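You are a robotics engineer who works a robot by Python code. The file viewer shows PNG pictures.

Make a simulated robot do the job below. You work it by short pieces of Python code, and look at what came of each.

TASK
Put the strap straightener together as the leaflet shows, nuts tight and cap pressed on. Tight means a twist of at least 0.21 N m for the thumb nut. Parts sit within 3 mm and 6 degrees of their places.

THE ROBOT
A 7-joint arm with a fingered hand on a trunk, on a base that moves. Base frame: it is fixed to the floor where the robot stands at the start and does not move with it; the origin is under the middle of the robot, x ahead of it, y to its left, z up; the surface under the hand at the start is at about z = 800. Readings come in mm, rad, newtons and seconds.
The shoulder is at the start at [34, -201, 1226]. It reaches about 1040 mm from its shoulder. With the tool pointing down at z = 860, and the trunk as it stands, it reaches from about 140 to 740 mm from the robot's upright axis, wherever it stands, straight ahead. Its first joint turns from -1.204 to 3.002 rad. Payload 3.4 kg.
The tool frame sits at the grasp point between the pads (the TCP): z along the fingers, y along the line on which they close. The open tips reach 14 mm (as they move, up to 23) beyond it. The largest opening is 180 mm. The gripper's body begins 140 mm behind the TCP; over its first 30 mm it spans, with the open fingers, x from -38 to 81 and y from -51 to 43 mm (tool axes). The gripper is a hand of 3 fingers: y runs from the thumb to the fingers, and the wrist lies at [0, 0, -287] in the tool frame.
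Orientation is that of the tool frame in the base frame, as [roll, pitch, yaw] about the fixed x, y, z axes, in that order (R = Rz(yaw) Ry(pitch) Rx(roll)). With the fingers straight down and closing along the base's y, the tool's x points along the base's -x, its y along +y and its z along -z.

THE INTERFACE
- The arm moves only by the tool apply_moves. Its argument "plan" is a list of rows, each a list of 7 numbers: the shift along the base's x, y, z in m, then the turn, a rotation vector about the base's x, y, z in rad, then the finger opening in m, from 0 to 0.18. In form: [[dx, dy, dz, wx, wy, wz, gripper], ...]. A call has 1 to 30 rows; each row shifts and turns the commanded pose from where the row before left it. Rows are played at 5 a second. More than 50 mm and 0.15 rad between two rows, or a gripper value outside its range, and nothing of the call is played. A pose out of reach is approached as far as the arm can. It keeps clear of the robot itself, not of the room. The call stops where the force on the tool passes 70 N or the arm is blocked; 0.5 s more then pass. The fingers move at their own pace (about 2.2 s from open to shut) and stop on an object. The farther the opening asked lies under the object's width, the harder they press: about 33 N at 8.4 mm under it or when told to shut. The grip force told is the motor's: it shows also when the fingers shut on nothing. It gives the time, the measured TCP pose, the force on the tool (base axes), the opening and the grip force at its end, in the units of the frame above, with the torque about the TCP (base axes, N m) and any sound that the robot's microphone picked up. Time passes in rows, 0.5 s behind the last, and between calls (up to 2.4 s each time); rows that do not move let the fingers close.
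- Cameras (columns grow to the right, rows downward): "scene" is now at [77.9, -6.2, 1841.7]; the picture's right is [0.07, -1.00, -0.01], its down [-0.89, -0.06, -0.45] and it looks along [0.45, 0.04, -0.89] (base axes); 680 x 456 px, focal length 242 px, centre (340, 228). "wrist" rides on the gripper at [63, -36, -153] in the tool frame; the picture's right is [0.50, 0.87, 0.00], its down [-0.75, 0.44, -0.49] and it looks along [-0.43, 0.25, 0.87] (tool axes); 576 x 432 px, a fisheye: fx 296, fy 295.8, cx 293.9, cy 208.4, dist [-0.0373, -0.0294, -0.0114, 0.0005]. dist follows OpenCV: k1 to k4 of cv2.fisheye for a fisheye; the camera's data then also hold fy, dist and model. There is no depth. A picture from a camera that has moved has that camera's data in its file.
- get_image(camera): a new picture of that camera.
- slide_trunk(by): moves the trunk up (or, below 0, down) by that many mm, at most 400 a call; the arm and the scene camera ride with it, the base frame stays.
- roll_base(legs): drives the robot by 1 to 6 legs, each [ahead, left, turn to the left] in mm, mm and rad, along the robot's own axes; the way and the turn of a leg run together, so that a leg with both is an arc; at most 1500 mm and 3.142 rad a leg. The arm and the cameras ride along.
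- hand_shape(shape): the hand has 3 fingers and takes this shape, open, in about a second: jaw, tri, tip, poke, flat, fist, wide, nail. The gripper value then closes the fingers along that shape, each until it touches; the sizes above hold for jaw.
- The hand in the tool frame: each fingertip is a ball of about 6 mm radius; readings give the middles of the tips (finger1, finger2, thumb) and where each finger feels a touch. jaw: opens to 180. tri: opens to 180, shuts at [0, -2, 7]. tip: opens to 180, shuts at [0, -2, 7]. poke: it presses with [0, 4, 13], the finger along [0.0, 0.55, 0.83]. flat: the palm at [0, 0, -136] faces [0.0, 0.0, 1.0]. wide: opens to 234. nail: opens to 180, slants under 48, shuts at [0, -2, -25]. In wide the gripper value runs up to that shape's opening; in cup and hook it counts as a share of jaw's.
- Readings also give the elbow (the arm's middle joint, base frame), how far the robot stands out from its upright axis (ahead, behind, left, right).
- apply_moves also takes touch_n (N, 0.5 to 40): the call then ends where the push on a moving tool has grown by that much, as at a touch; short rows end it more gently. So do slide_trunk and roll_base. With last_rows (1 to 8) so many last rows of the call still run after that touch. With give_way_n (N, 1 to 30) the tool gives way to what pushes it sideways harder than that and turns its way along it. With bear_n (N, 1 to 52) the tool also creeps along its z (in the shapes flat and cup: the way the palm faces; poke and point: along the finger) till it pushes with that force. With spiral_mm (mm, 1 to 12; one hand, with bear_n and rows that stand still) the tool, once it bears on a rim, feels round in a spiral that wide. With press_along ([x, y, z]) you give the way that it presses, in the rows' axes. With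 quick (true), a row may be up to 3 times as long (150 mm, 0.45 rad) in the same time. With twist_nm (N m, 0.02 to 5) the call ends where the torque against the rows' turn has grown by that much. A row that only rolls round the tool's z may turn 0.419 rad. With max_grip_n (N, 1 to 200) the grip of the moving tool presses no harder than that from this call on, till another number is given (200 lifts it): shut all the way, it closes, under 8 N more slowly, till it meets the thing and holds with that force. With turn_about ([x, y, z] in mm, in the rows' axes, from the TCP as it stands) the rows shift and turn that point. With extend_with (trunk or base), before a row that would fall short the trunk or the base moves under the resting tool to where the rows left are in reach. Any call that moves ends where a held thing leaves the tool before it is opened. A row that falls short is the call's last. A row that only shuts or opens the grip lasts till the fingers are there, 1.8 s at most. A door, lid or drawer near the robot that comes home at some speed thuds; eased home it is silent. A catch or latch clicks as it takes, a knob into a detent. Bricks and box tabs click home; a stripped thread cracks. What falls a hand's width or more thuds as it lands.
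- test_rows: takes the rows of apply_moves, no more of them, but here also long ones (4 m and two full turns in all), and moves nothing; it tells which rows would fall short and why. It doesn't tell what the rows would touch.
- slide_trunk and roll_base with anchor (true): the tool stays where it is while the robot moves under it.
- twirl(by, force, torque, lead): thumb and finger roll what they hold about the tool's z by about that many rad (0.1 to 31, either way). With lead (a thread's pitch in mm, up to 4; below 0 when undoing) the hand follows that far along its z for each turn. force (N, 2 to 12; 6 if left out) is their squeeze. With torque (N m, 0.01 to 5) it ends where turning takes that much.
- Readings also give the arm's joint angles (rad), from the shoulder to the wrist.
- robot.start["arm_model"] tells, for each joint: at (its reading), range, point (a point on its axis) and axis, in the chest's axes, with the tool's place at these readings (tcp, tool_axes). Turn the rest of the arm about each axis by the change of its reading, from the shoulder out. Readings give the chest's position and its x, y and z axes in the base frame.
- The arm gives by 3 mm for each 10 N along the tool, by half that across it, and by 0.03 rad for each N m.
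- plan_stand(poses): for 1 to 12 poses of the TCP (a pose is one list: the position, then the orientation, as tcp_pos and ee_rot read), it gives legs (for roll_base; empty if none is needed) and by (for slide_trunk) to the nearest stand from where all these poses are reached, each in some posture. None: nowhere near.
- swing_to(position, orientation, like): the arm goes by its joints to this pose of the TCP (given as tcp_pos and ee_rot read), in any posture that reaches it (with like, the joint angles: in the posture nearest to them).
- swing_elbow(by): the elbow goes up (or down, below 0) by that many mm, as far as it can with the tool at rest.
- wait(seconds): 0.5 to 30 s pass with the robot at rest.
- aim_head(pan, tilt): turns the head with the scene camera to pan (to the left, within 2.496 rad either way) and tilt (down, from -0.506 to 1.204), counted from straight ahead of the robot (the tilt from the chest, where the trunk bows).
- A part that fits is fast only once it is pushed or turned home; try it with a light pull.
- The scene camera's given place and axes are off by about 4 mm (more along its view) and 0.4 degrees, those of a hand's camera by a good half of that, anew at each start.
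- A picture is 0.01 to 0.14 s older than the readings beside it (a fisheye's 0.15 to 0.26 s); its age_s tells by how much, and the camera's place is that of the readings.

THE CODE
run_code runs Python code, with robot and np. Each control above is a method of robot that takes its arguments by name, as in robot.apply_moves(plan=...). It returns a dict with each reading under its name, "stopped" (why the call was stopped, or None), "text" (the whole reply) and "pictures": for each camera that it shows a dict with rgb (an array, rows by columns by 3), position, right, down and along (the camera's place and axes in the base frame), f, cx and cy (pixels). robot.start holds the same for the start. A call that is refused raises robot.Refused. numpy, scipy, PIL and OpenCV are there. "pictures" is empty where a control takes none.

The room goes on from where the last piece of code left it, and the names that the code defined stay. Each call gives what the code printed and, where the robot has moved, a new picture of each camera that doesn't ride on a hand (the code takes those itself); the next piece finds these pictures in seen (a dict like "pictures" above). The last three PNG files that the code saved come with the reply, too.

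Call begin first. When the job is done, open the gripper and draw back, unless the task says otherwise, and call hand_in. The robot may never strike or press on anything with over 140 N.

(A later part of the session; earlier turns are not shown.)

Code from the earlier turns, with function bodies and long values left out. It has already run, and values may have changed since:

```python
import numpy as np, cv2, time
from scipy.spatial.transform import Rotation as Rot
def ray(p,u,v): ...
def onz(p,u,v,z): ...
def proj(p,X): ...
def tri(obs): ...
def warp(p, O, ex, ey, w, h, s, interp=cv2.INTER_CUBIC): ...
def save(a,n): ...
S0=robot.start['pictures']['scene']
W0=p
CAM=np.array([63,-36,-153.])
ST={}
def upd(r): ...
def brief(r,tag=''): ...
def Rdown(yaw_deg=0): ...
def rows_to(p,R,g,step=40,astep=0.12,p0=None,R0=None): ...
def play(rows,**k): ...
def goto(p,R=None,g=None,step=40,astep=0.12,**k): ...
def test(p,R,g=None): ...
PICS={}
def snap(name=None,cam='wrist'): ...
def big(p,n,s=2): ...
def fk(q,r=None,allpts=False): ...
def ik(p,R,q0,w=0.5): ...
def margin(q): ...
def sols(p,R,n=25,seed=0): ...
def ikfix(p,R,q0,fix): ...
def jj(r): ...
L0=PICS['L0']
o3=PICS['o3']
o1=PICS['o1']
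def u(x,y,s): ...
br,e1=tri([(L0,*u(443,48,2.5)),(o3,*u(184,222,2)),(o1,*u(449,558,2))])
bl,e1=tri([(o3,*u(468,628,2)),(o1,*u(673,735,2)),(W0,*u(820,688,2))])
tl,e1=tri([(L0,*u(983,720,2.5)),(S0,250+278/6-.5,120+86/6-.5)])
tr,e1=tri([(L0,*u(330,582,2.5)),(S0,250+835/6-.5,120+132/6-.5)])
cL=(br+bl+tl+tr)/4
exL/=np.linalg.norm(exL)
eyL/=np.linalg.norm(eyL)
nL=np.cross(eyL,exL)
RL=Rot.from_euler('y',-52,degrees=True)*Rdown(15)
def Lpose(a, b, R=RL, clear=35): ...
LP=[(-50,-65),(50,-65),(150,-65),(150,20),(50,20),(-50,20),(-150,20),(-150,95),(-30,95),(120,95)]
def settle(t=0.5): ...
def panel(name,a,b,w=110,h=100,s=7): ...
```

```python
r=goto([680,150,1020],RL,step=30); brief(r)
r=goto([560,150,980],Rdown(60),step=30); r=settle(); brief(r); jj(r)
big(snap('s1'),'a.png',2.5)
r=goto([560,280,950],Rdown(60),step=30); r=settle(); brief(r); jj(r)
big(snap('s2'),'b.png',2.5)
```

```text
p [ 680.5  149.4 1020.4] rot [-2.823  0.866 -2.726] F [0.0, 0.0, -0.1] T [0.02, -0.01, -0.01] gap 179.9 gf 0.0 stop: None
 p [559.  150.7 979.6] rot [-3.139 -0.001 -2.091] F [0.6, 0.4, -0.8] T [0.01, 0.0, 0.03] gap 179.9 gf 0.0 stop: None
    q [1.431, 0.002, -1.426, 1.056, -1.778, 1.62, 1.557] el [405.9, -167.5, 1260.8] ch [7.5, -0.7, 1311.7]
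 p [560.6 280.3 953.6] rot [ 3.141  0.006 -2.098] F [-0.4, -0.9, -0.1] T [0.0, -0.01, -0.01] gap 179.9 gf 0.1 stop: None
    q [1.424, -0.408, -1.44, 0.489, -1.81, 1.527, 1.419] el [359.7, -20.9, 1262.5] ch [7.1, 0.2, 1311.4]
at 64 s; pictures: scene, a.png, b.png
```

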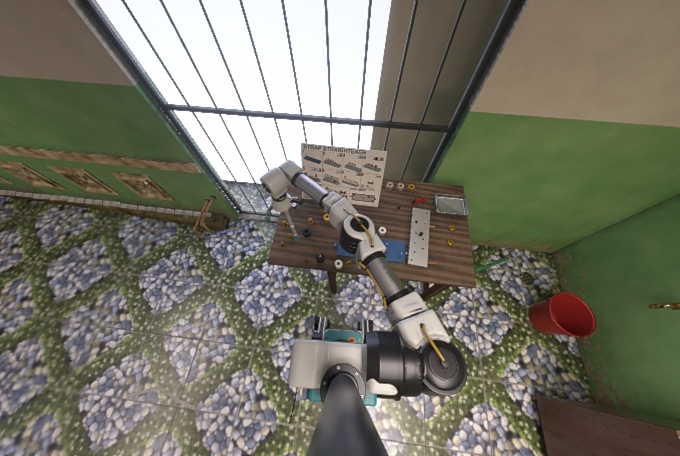

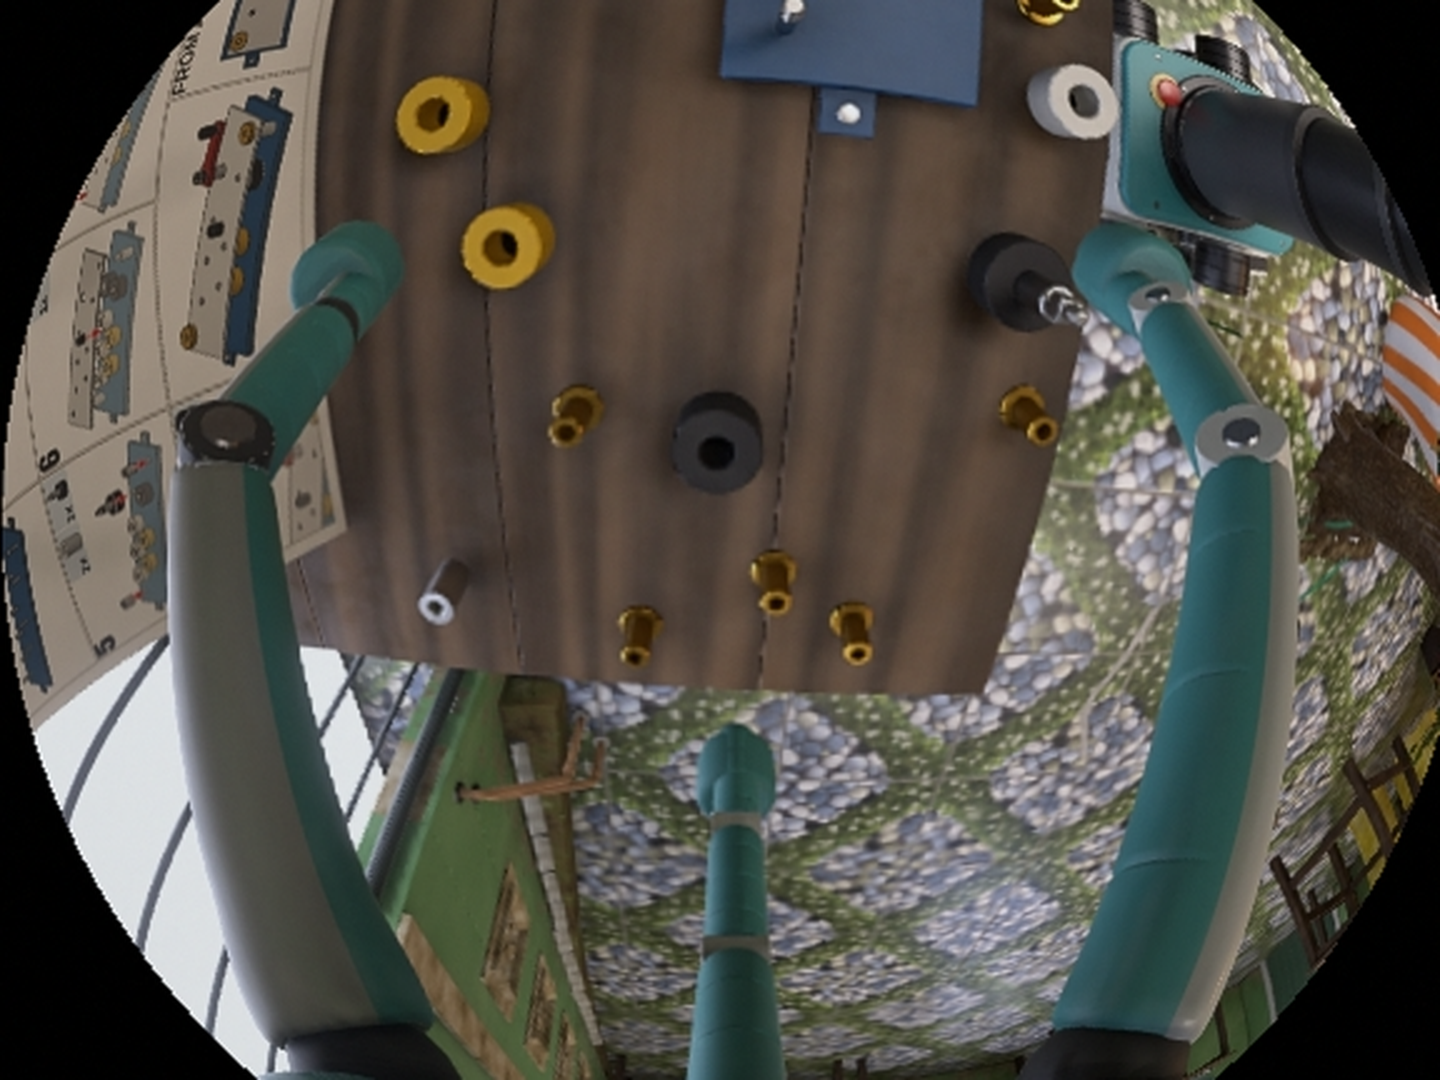

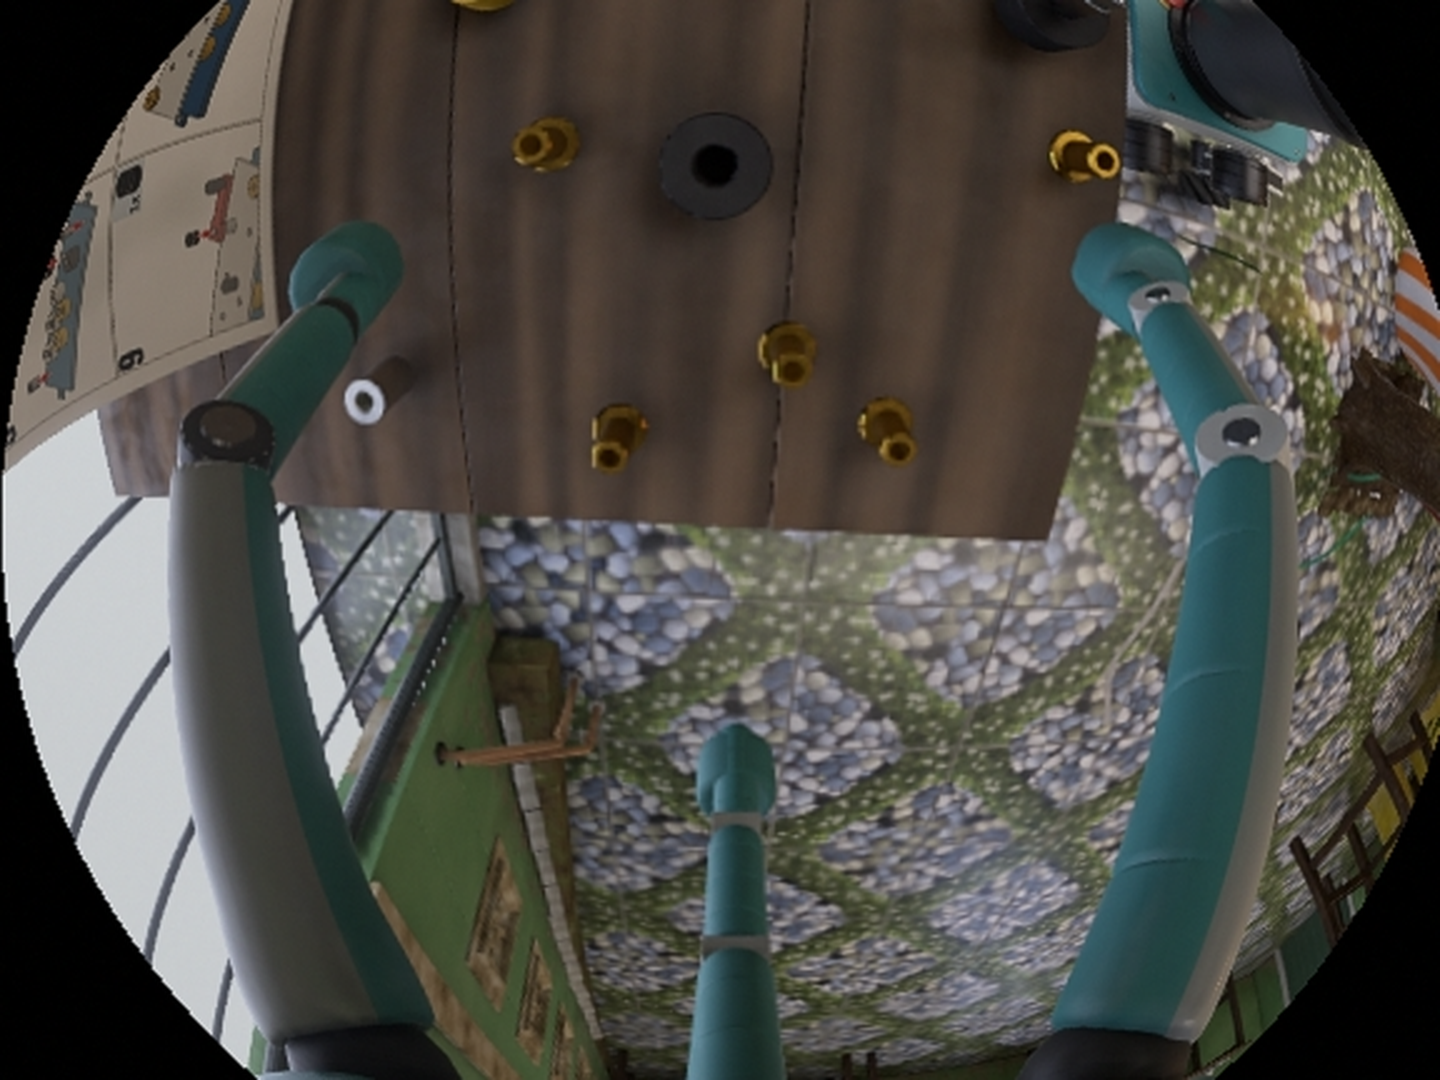

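```python
r=goto([520,20,930],Rdown(60),step=30); r=settle(); brief(r); jj(r)
big(snap('s3'),'a.png',2.5)
r=goto([520,-130,930],Rdown(60),step=30); r=settle(); brief(r); jj(r)
big(snap('s4'),'b.png',2.5)
r=goto([620,-340,950],Rdown(60),step=30); r=settle(); brief(r); jj(r)
big(snap('s5'),'c.png',2.5)
```

```text
p [518.6  20.3 926.5] rot [-3.139 -0.002 -2.097] F [0.7, -0.3, 0.0] T [0.0, -0.02, 0.0] gap 179.9 gf 0.0 stop: None
    q [1.395, 0.365, -1.538, 1.473, -1.749, 1.522, 1.637] el [388.9, -308.5, 1237.0] ch [7.0, -3.1, 1307.6]
 p [ 522.  -130.2  930.4] rot [-3.137 -0.002 -2.098] F [0.6, -0.1, 0.5] T [0.01, 0.04, 0.0] gap 179.9 gf 0.0 stop: None
    q [1.388, 0.71, -1.518, 1.632, -1.731, 1.508, 1.45] el [330.9, -427.6, 1248.4] ch [8.1, -4.4, 1308.4]
 p [ 619.6 -340.3  949.4] rot [ 3.14   0.001 -2.09 ] F [0.2, 0.1, 0.4] T [0.01, 0.0, 0.02] gap 179.9 gf 0.0 stop: None
    q [1.408, 0.878, -1.457, 1.196, -1.669, 1.513, 0.834] el [290.8, -478.3, 1265.8] ch [7.0, -7.4, 1307.3]
at 71 s; pictures: scene, a.png, b.png, c.png
```

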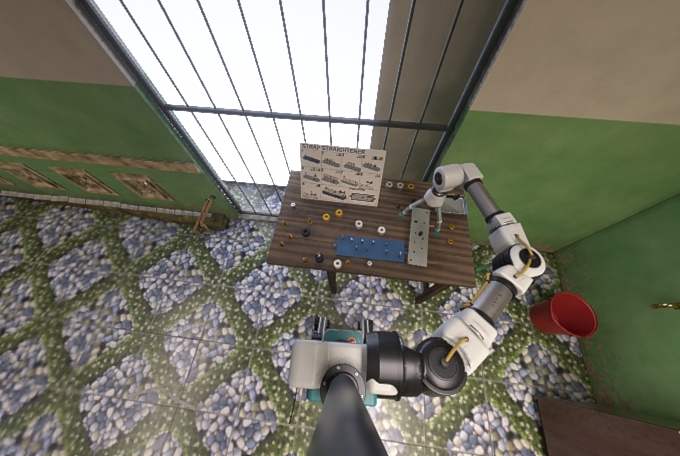

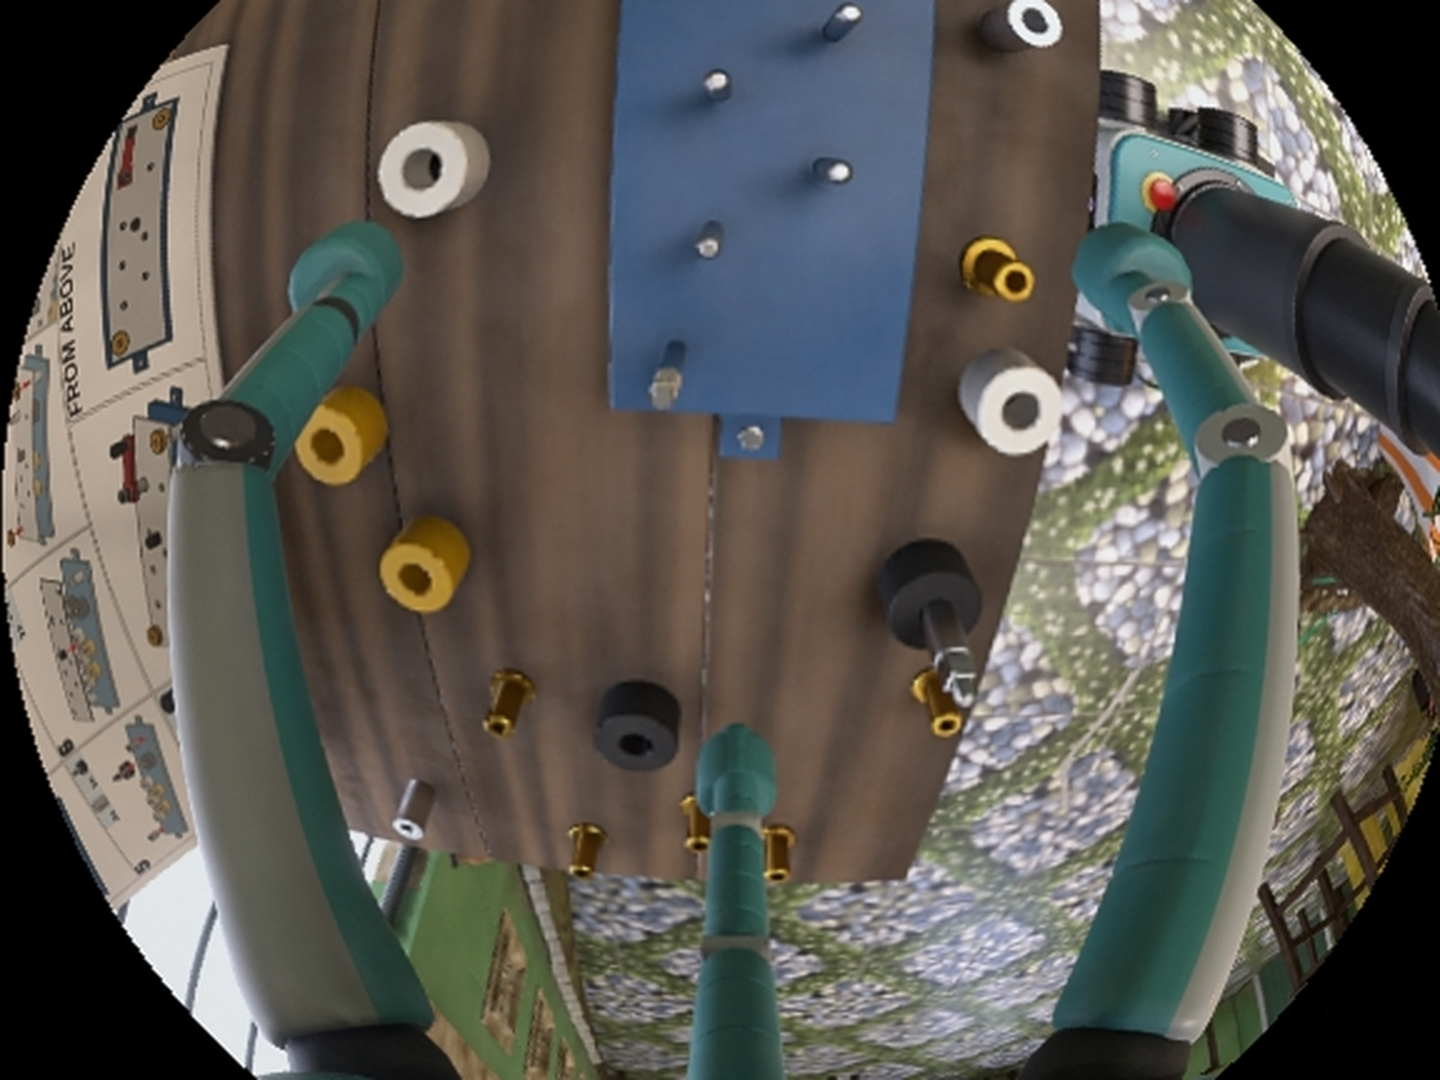

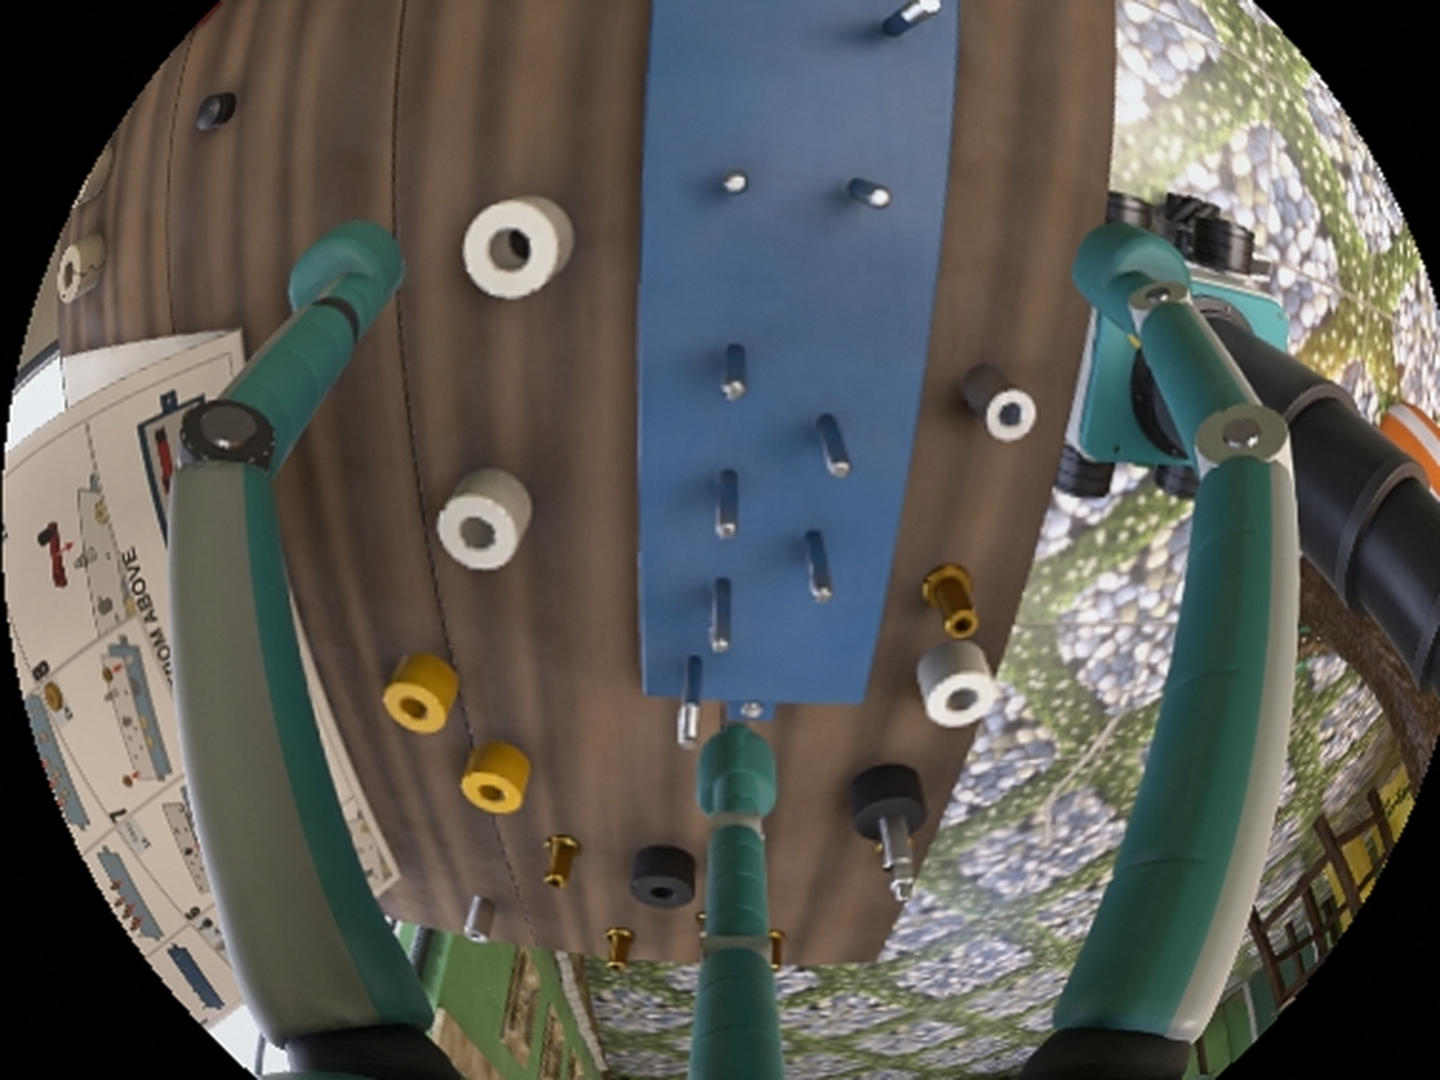

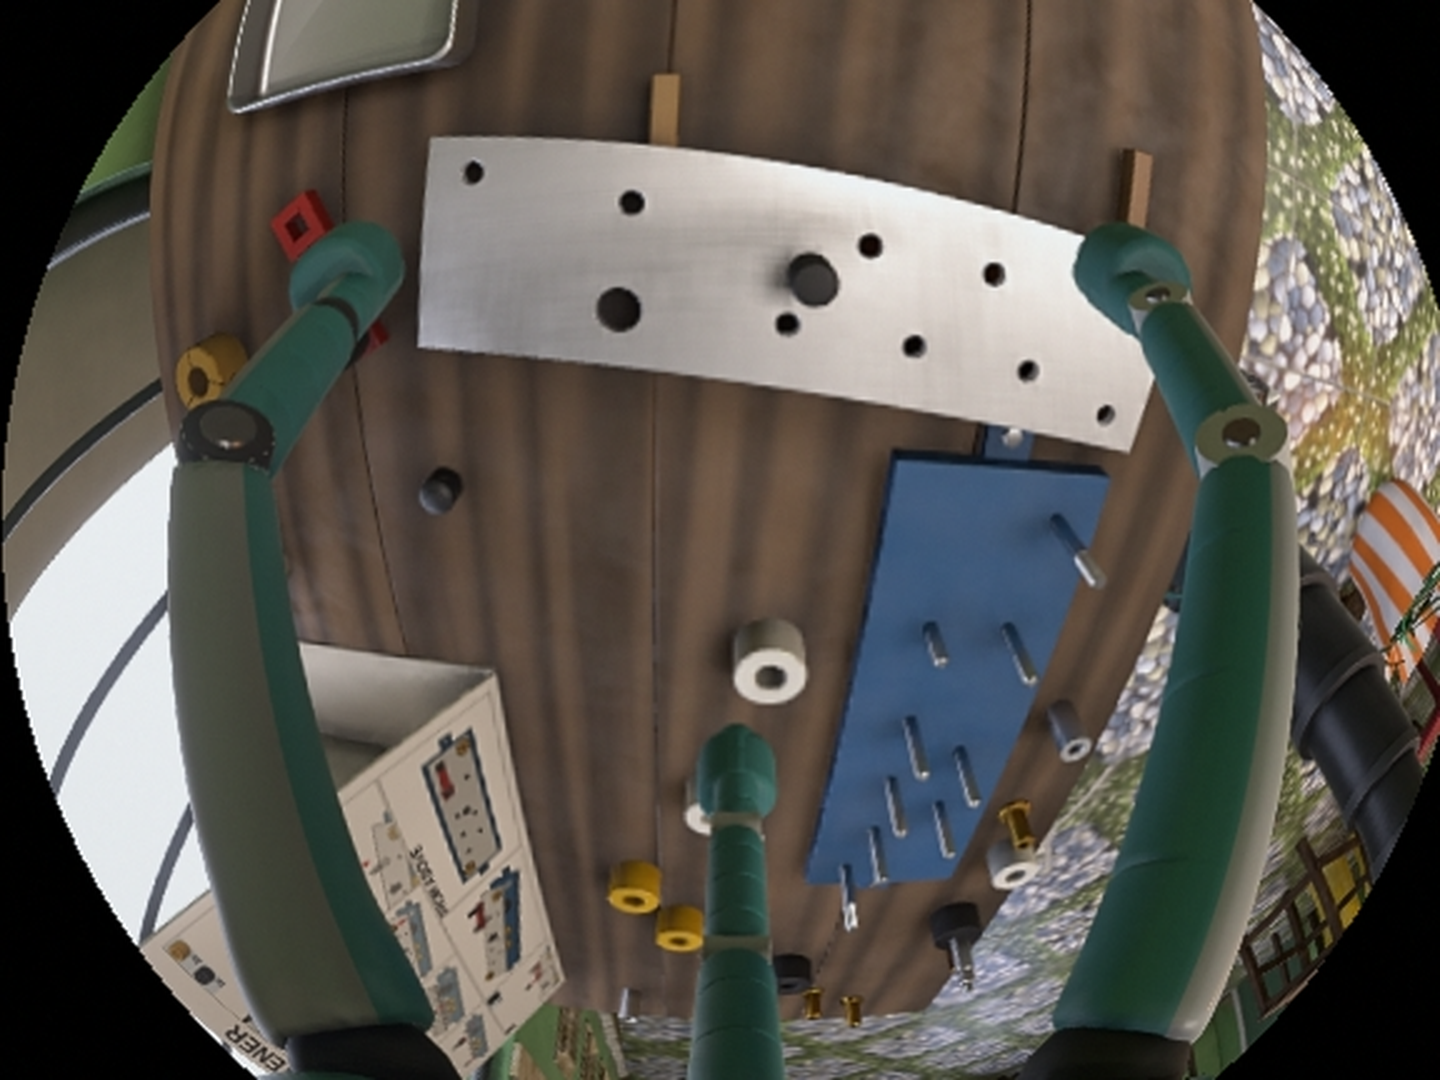

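```python
r=goto([560,-250,990],Rdown(60),step=30); r=settle()
ims=[]
for sh in ('tip','nail','jaw'):
    r=upd(robot.hand_shape(shape=sh))
    row=[]
    for g in (60,36,12):
        r=play([[0,0,0,0,0,0,g/1000]]*2); r=settle()
        print(sh,g,r['finger_gap'],r['fingertips'],r['gripper_force'])
        p=snap('h_%s_%d'%(sh,g)); row.append(cv2.resize(p['rgb'][90:340,170:420],None,fx=2,fy=2,interpolation=cv2.INTER_CUBIC))
    ims.append(np.hstack(row))
ST['g']=12
save(np.vstack(ims),'a.png')
big(PICS['h_tip_36'],'b.png',2.5)
```

```text
tip 60 60.0 [[30.5, 17.2, 6.7], [-31.0, 17.8, 7.2], [0.6, -36.6, 6.6]] 0.0
tip 36 36.2 [[21.0, 11.8, 6.7], [-21.6, 12.3, 7.2], [-0.5, -25.2, 7.7]] 0.1
tip 12 11.3 [[10.2, 6.0, 8.3], [-9.8, 5.2, 7.9], [0.1, -11.9, 7.8]] 0.1
nail 60 60.0 [[31.5, 17.5, -7.8], [-30.5, 18.3, -8.5], [0.3, -36.2, -9.6]] 0.0
nail 36 36.0 [[20.8, 12.8, -25.5], [-20.2, 12.1, -24.4], [-0.2, -23.1, -24.9]] 0.1
nail 12 11.5 [[10.2, 6.2, -24.2], [-11.2, 5.6, -25.3], [0.2, -11.9, -24.3]] 0.1
jaw 60 58.9 [[29.8, 18.0, 6.9], [-31.8, 18.0, 7.2], [0.3, -35.4, 7.0]] 0.1
jaw 36 36.5 [[21.0, 12.7, 7.9], [-21.5, 11.4, 6.9], [-0.4, -24.3, 6.8]] 0.0
jaw 12 11.4 [[10.4, 6.2, 8.0], [-11.6, 5.9, 7.5], [0.1, -12.8, 7.0]] 0.0
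at 96 s; pictures: scene, a.png, b.png
```

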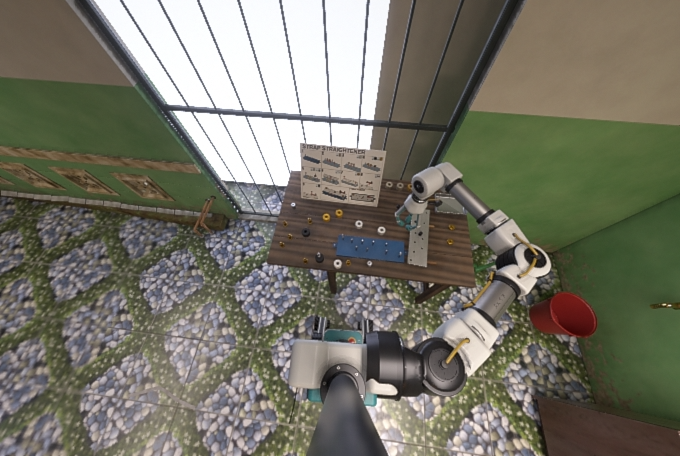

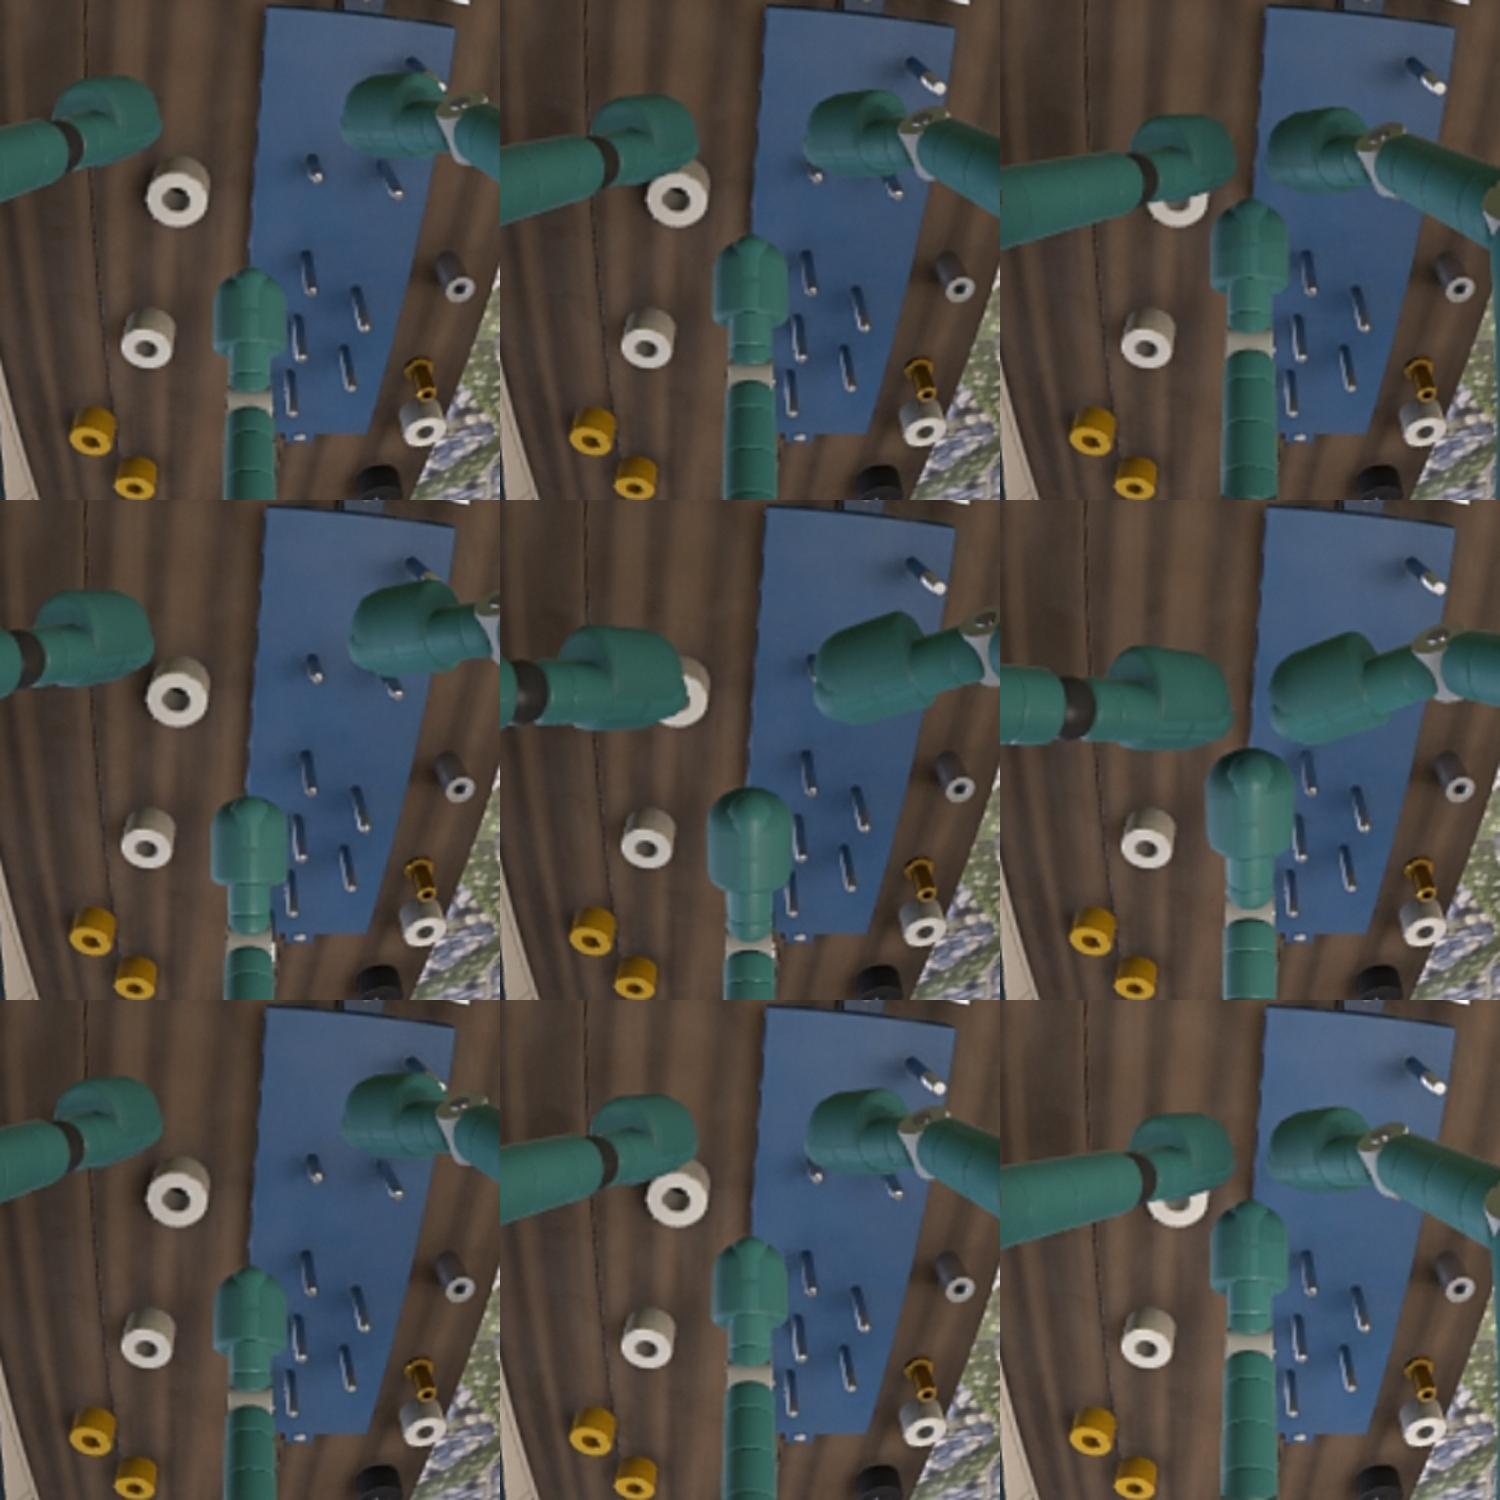

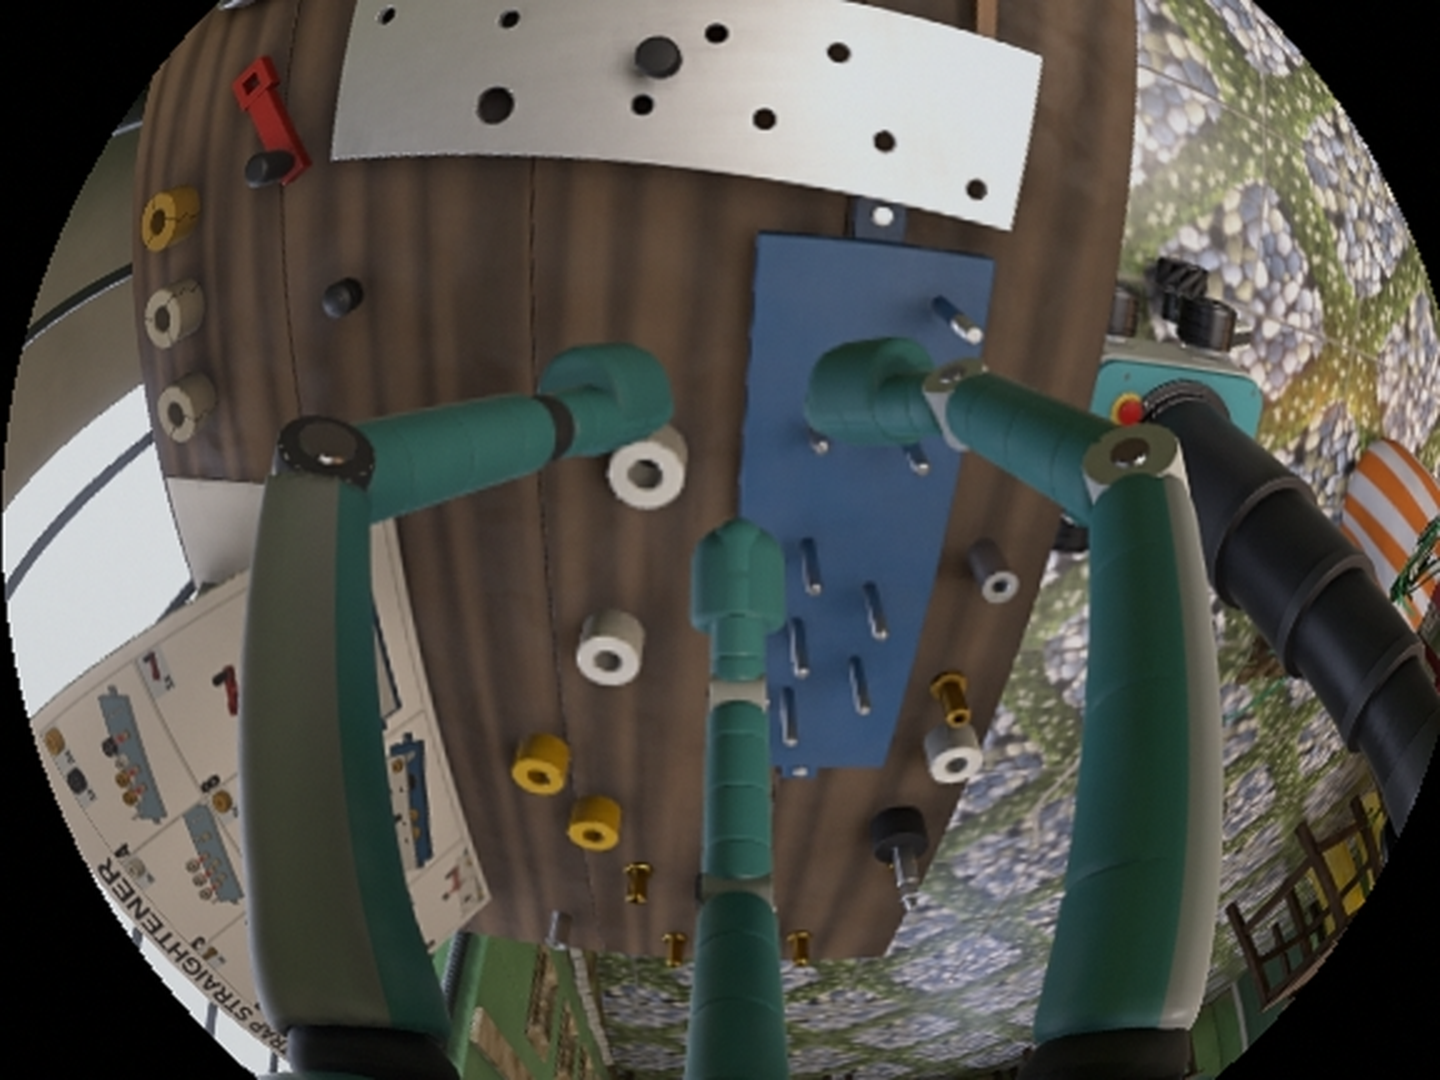

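```python
r=upd(robot.hand_shape(shape='tip')); ST['g']=180
def view_pose(X,yaw,z,frac=0.2,tilt=None):
    # TCP at height z so that point X is seen 'frac' rad off the vertical toward the fingers
    R=Rdown(yaw)
    if tilt is not None: R=Rot.from_rotvec(tilt)*R
    d=R.apply([-0.866*np.sin(frac),0.5*np.sin(frac),np.cos(frac)])
    c=R.apply(CAM); cz=z+c[2]
    cam=np.array(X,float)-d*(X[2]-cz)/d[2]
    return cam-c,R
CAL=[]
k=0
for yaw,z,X,fr in [(60,900,[590,-365,815],0.2),(20,900,[560,-365,815],0.3),(-20,930,[600,-365,815],0.2),(-50,900,[560,-365,815],0.25),(0,980,[560,-365,815],0.3),(100,900,[560,-365,815],0.3),(140,930,[600,-365,815],0.2),(180,900,[580,-365,815],0.3),(220,900,[580,-365,815],0.2),(250,940,[580,-365,815],0.3)]:
    p_,R_=view_pose(X,yaw,z,fr)
    t=test(p_,R_).split('\n')[0]
    if 'every' not in t: print(yaw,t[:100]); continue
    r=goto(p_,R_,step=30); r=settle(1.0); brief(r,str(yaw)); jj(r)
    p=snap('c%d'%k); CAL.append('c%d'%k); k+=1
    Rc=np.array([p['right'],p['down'],p['along']]).T
    print('   cam in tool',p['R'].inv().apply(p['position']-p['tcp']), p['R'].inv().apply(p['along']),p['R'].inv().apply(p['right']))
def top(p,x,y,z,w,h,s): return warp(p,[x,y,z],[0,-1,0],[-1,0,0],w,h,s)
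save(np.hstack([top(PICS[n],580,-365,815,130,340,2.3) for n in CAL[:5]]),'a.png')
save(np.hstack([top(PICS[n],580,-365,815,130,340,2.3) for n in CAL[5:]]),'b.png')
```

```text
60 p [ 589.1 -341.3  899.1] rot [-3.138  0.    -2.098] F [0.7, -0.6, 0.6] T [-0.01, 0.0, 0.02] gap 180.0 gf 0.1 stop: None
    q [1.326, 0.932, -1.482, 1.293, -1.695, 1.417, 0.892] el [270.8, -490.1, 1251.0] ch [6.9, -6.9, 1310.2]
   cam in tool [  62.425  -36.431 -153.57 ] [-0.424  0.246  0.872] [ 0.499  0.866 -0.001]
20 p [ 559.9 -365.1  900.5] rot [-3.141 -0.001 -2.793] F [-0.7, -0.5, 0.5] T [-0.03, 0.02, 0.0] gap 180.0 gf 0.1 stop: None
    q [1.314, 1.03, -1.482, 1.388, -1.686, 1.408, 1.583] el [241.9, -514.4, 1252.4] ch [6.3, -7.3, 1309.7]
   cam in tool [  63.924  -36.497 -152.615] [-0.428  0.248  0.869] [ 0.5    0.866 -0.002]
-20 p [ 620.2 -362.8  931. ] rot [3.141 0.001 2.795] F [-0.3, -0.4, 0.2] T [-0.01, 0.06, -0.01] gap 180.0 gf 0.1 stop: None
    q [1.363, 0.897, -1.436, 1.164, -1.686, 1.482, 2.178] el [281.1, -478.6, 1259.0] ch [6.7, -7.0, 1309.7]
   cam in tool [  64.226  -36.558 -152.886] [-0.425  0.247  0.871] [ 0.503  0.864 -0.   ]
-50 p [ 568.8 -369.1  900. ] rot [ 3.14  -0.001  2.268] F [-0.1, -0.2, -1.4] T [0.02, 0.0, 0.01] gap 180.0 gf 0.0 stop: None
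    q [1.281, 1.011, -1.428, 1.347, -1.707, 1.426, 2.78] el [243.8, -509.1, 1246.5] ch [6.3, -7.3, 1309.7]
   cam in tool [  64.693  -34.924 -151.891] [-0.428  0.245  0.87 ] [0.5   0.866 0.002]
0 p [ 538.5 -379.2  980. ] rot [ 3.138 -0.001 -3.138] F [0.6, 0.3, 1.2] T [-0.02, 0.01, -0.02] gap 180.0 gf 0.1 stop: None
    q [1.407, 1.119, -1.422, 1.496, -1.648, 1.557, 1.939] el [217.5, -533.7, 1277.6] ch [6.2, -8.1, 1307.8]
   cam in tool [  63.585  -36.021 -153.567] [-0.425  0.246  0.871] [ 0.501  0.865 -0.   ]
100 p [ 561.3 -364.3  901.4] rot [-3.14   0.001 -1.399] F [1.3, 0.0, 0.2] T [0.02, 0.02, -0.02] gap 180.0 gf 0.0 stop: None
    q [1.34, 1.033, -1.504, 1.393, -1.674, 1.405, 0.194] el [241.2, -516.9, 1252.7] ch [6.1, -6.7, 1302.8]
   cam in tool [  62.789  -36.008 -151.506] [-0.428  0.244  0.87 ] [0.5   0.866 0.003]
140 p [ 581.8 -362.1  928.8] rot [ 3.139  0.005 -0.701] F [0.2, 0.3, 0.1] T [-0.01, -0.03, -0.01] gap 180.0 gf 0.1 stop: None
    q [1.386, 0.988, -1.487, 1.328, -1.662, 1.468, -0.529] el [257.8, -504.8, 1259.8] ch [6.3, -6.6, 1302.8]
   cam in tool [  61.337  -38.276 -152.908] [-0.425  0.245  0.871] [0.5   0.866 0.   ]
180 p [ 578.8 -364.   899.1] rot [-3.135 -0.002  0.   ] F [0.4, -0.7, 0.3] T [0.01, -0.02, -0.01] gap 180.0 gf 0.0 stop: None
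    q [1.342, 0.99, -1.494, 1.318, -1.669, 1.412, -1.243] el [256.0, -505.5, 1250.8] ch [6.3, -6.7, 1302.8]
   cam in tool [  64.009  -38.818 -154.22 ] [-0.426  0.246  0.871] [0.501 0.866 0.   ]
220 p [ 573.5 -386.   902.1] rot [ 3.141 -0.004  0.696] F [-1.7, 0.8, 0.6] T [0.0, 0.03, -0.03] gap 180.0 gf 0.0 stop: None
    q [1.36, 1.03, -1.525, 1.323, -1.655, 1.396, -1.97] el [242.7, -514.2, 1256.7] ch [6.2, -6.8, 1302.3]
   cam in tool [  62.661  -37.065 -151.273] [-0.426  0.25   0.869] [ 0.502  0.865 -0.003]
250 p [ 578.4 -354.4  937.5] rot [ 3.137 -0.002  1.226] F [-0.1, 0.6, 0.3] T [0.02, -0.01, 0.0] gap 180.0 gf 0.0 stop: None
    q [1.414, 0.997, -1.508, 1.365, -1.651, 1.471, -2.428] el [256.1, -508.6, 1264.7] ch [6.3, -6.6, 1302.3]
   cam in tool [  65.102  -38.402 -152.648] [-0.426  0.244  0.871] [0.5   0.866 0.002]
at 126 s; pictures: scene, a.png, b.png
```

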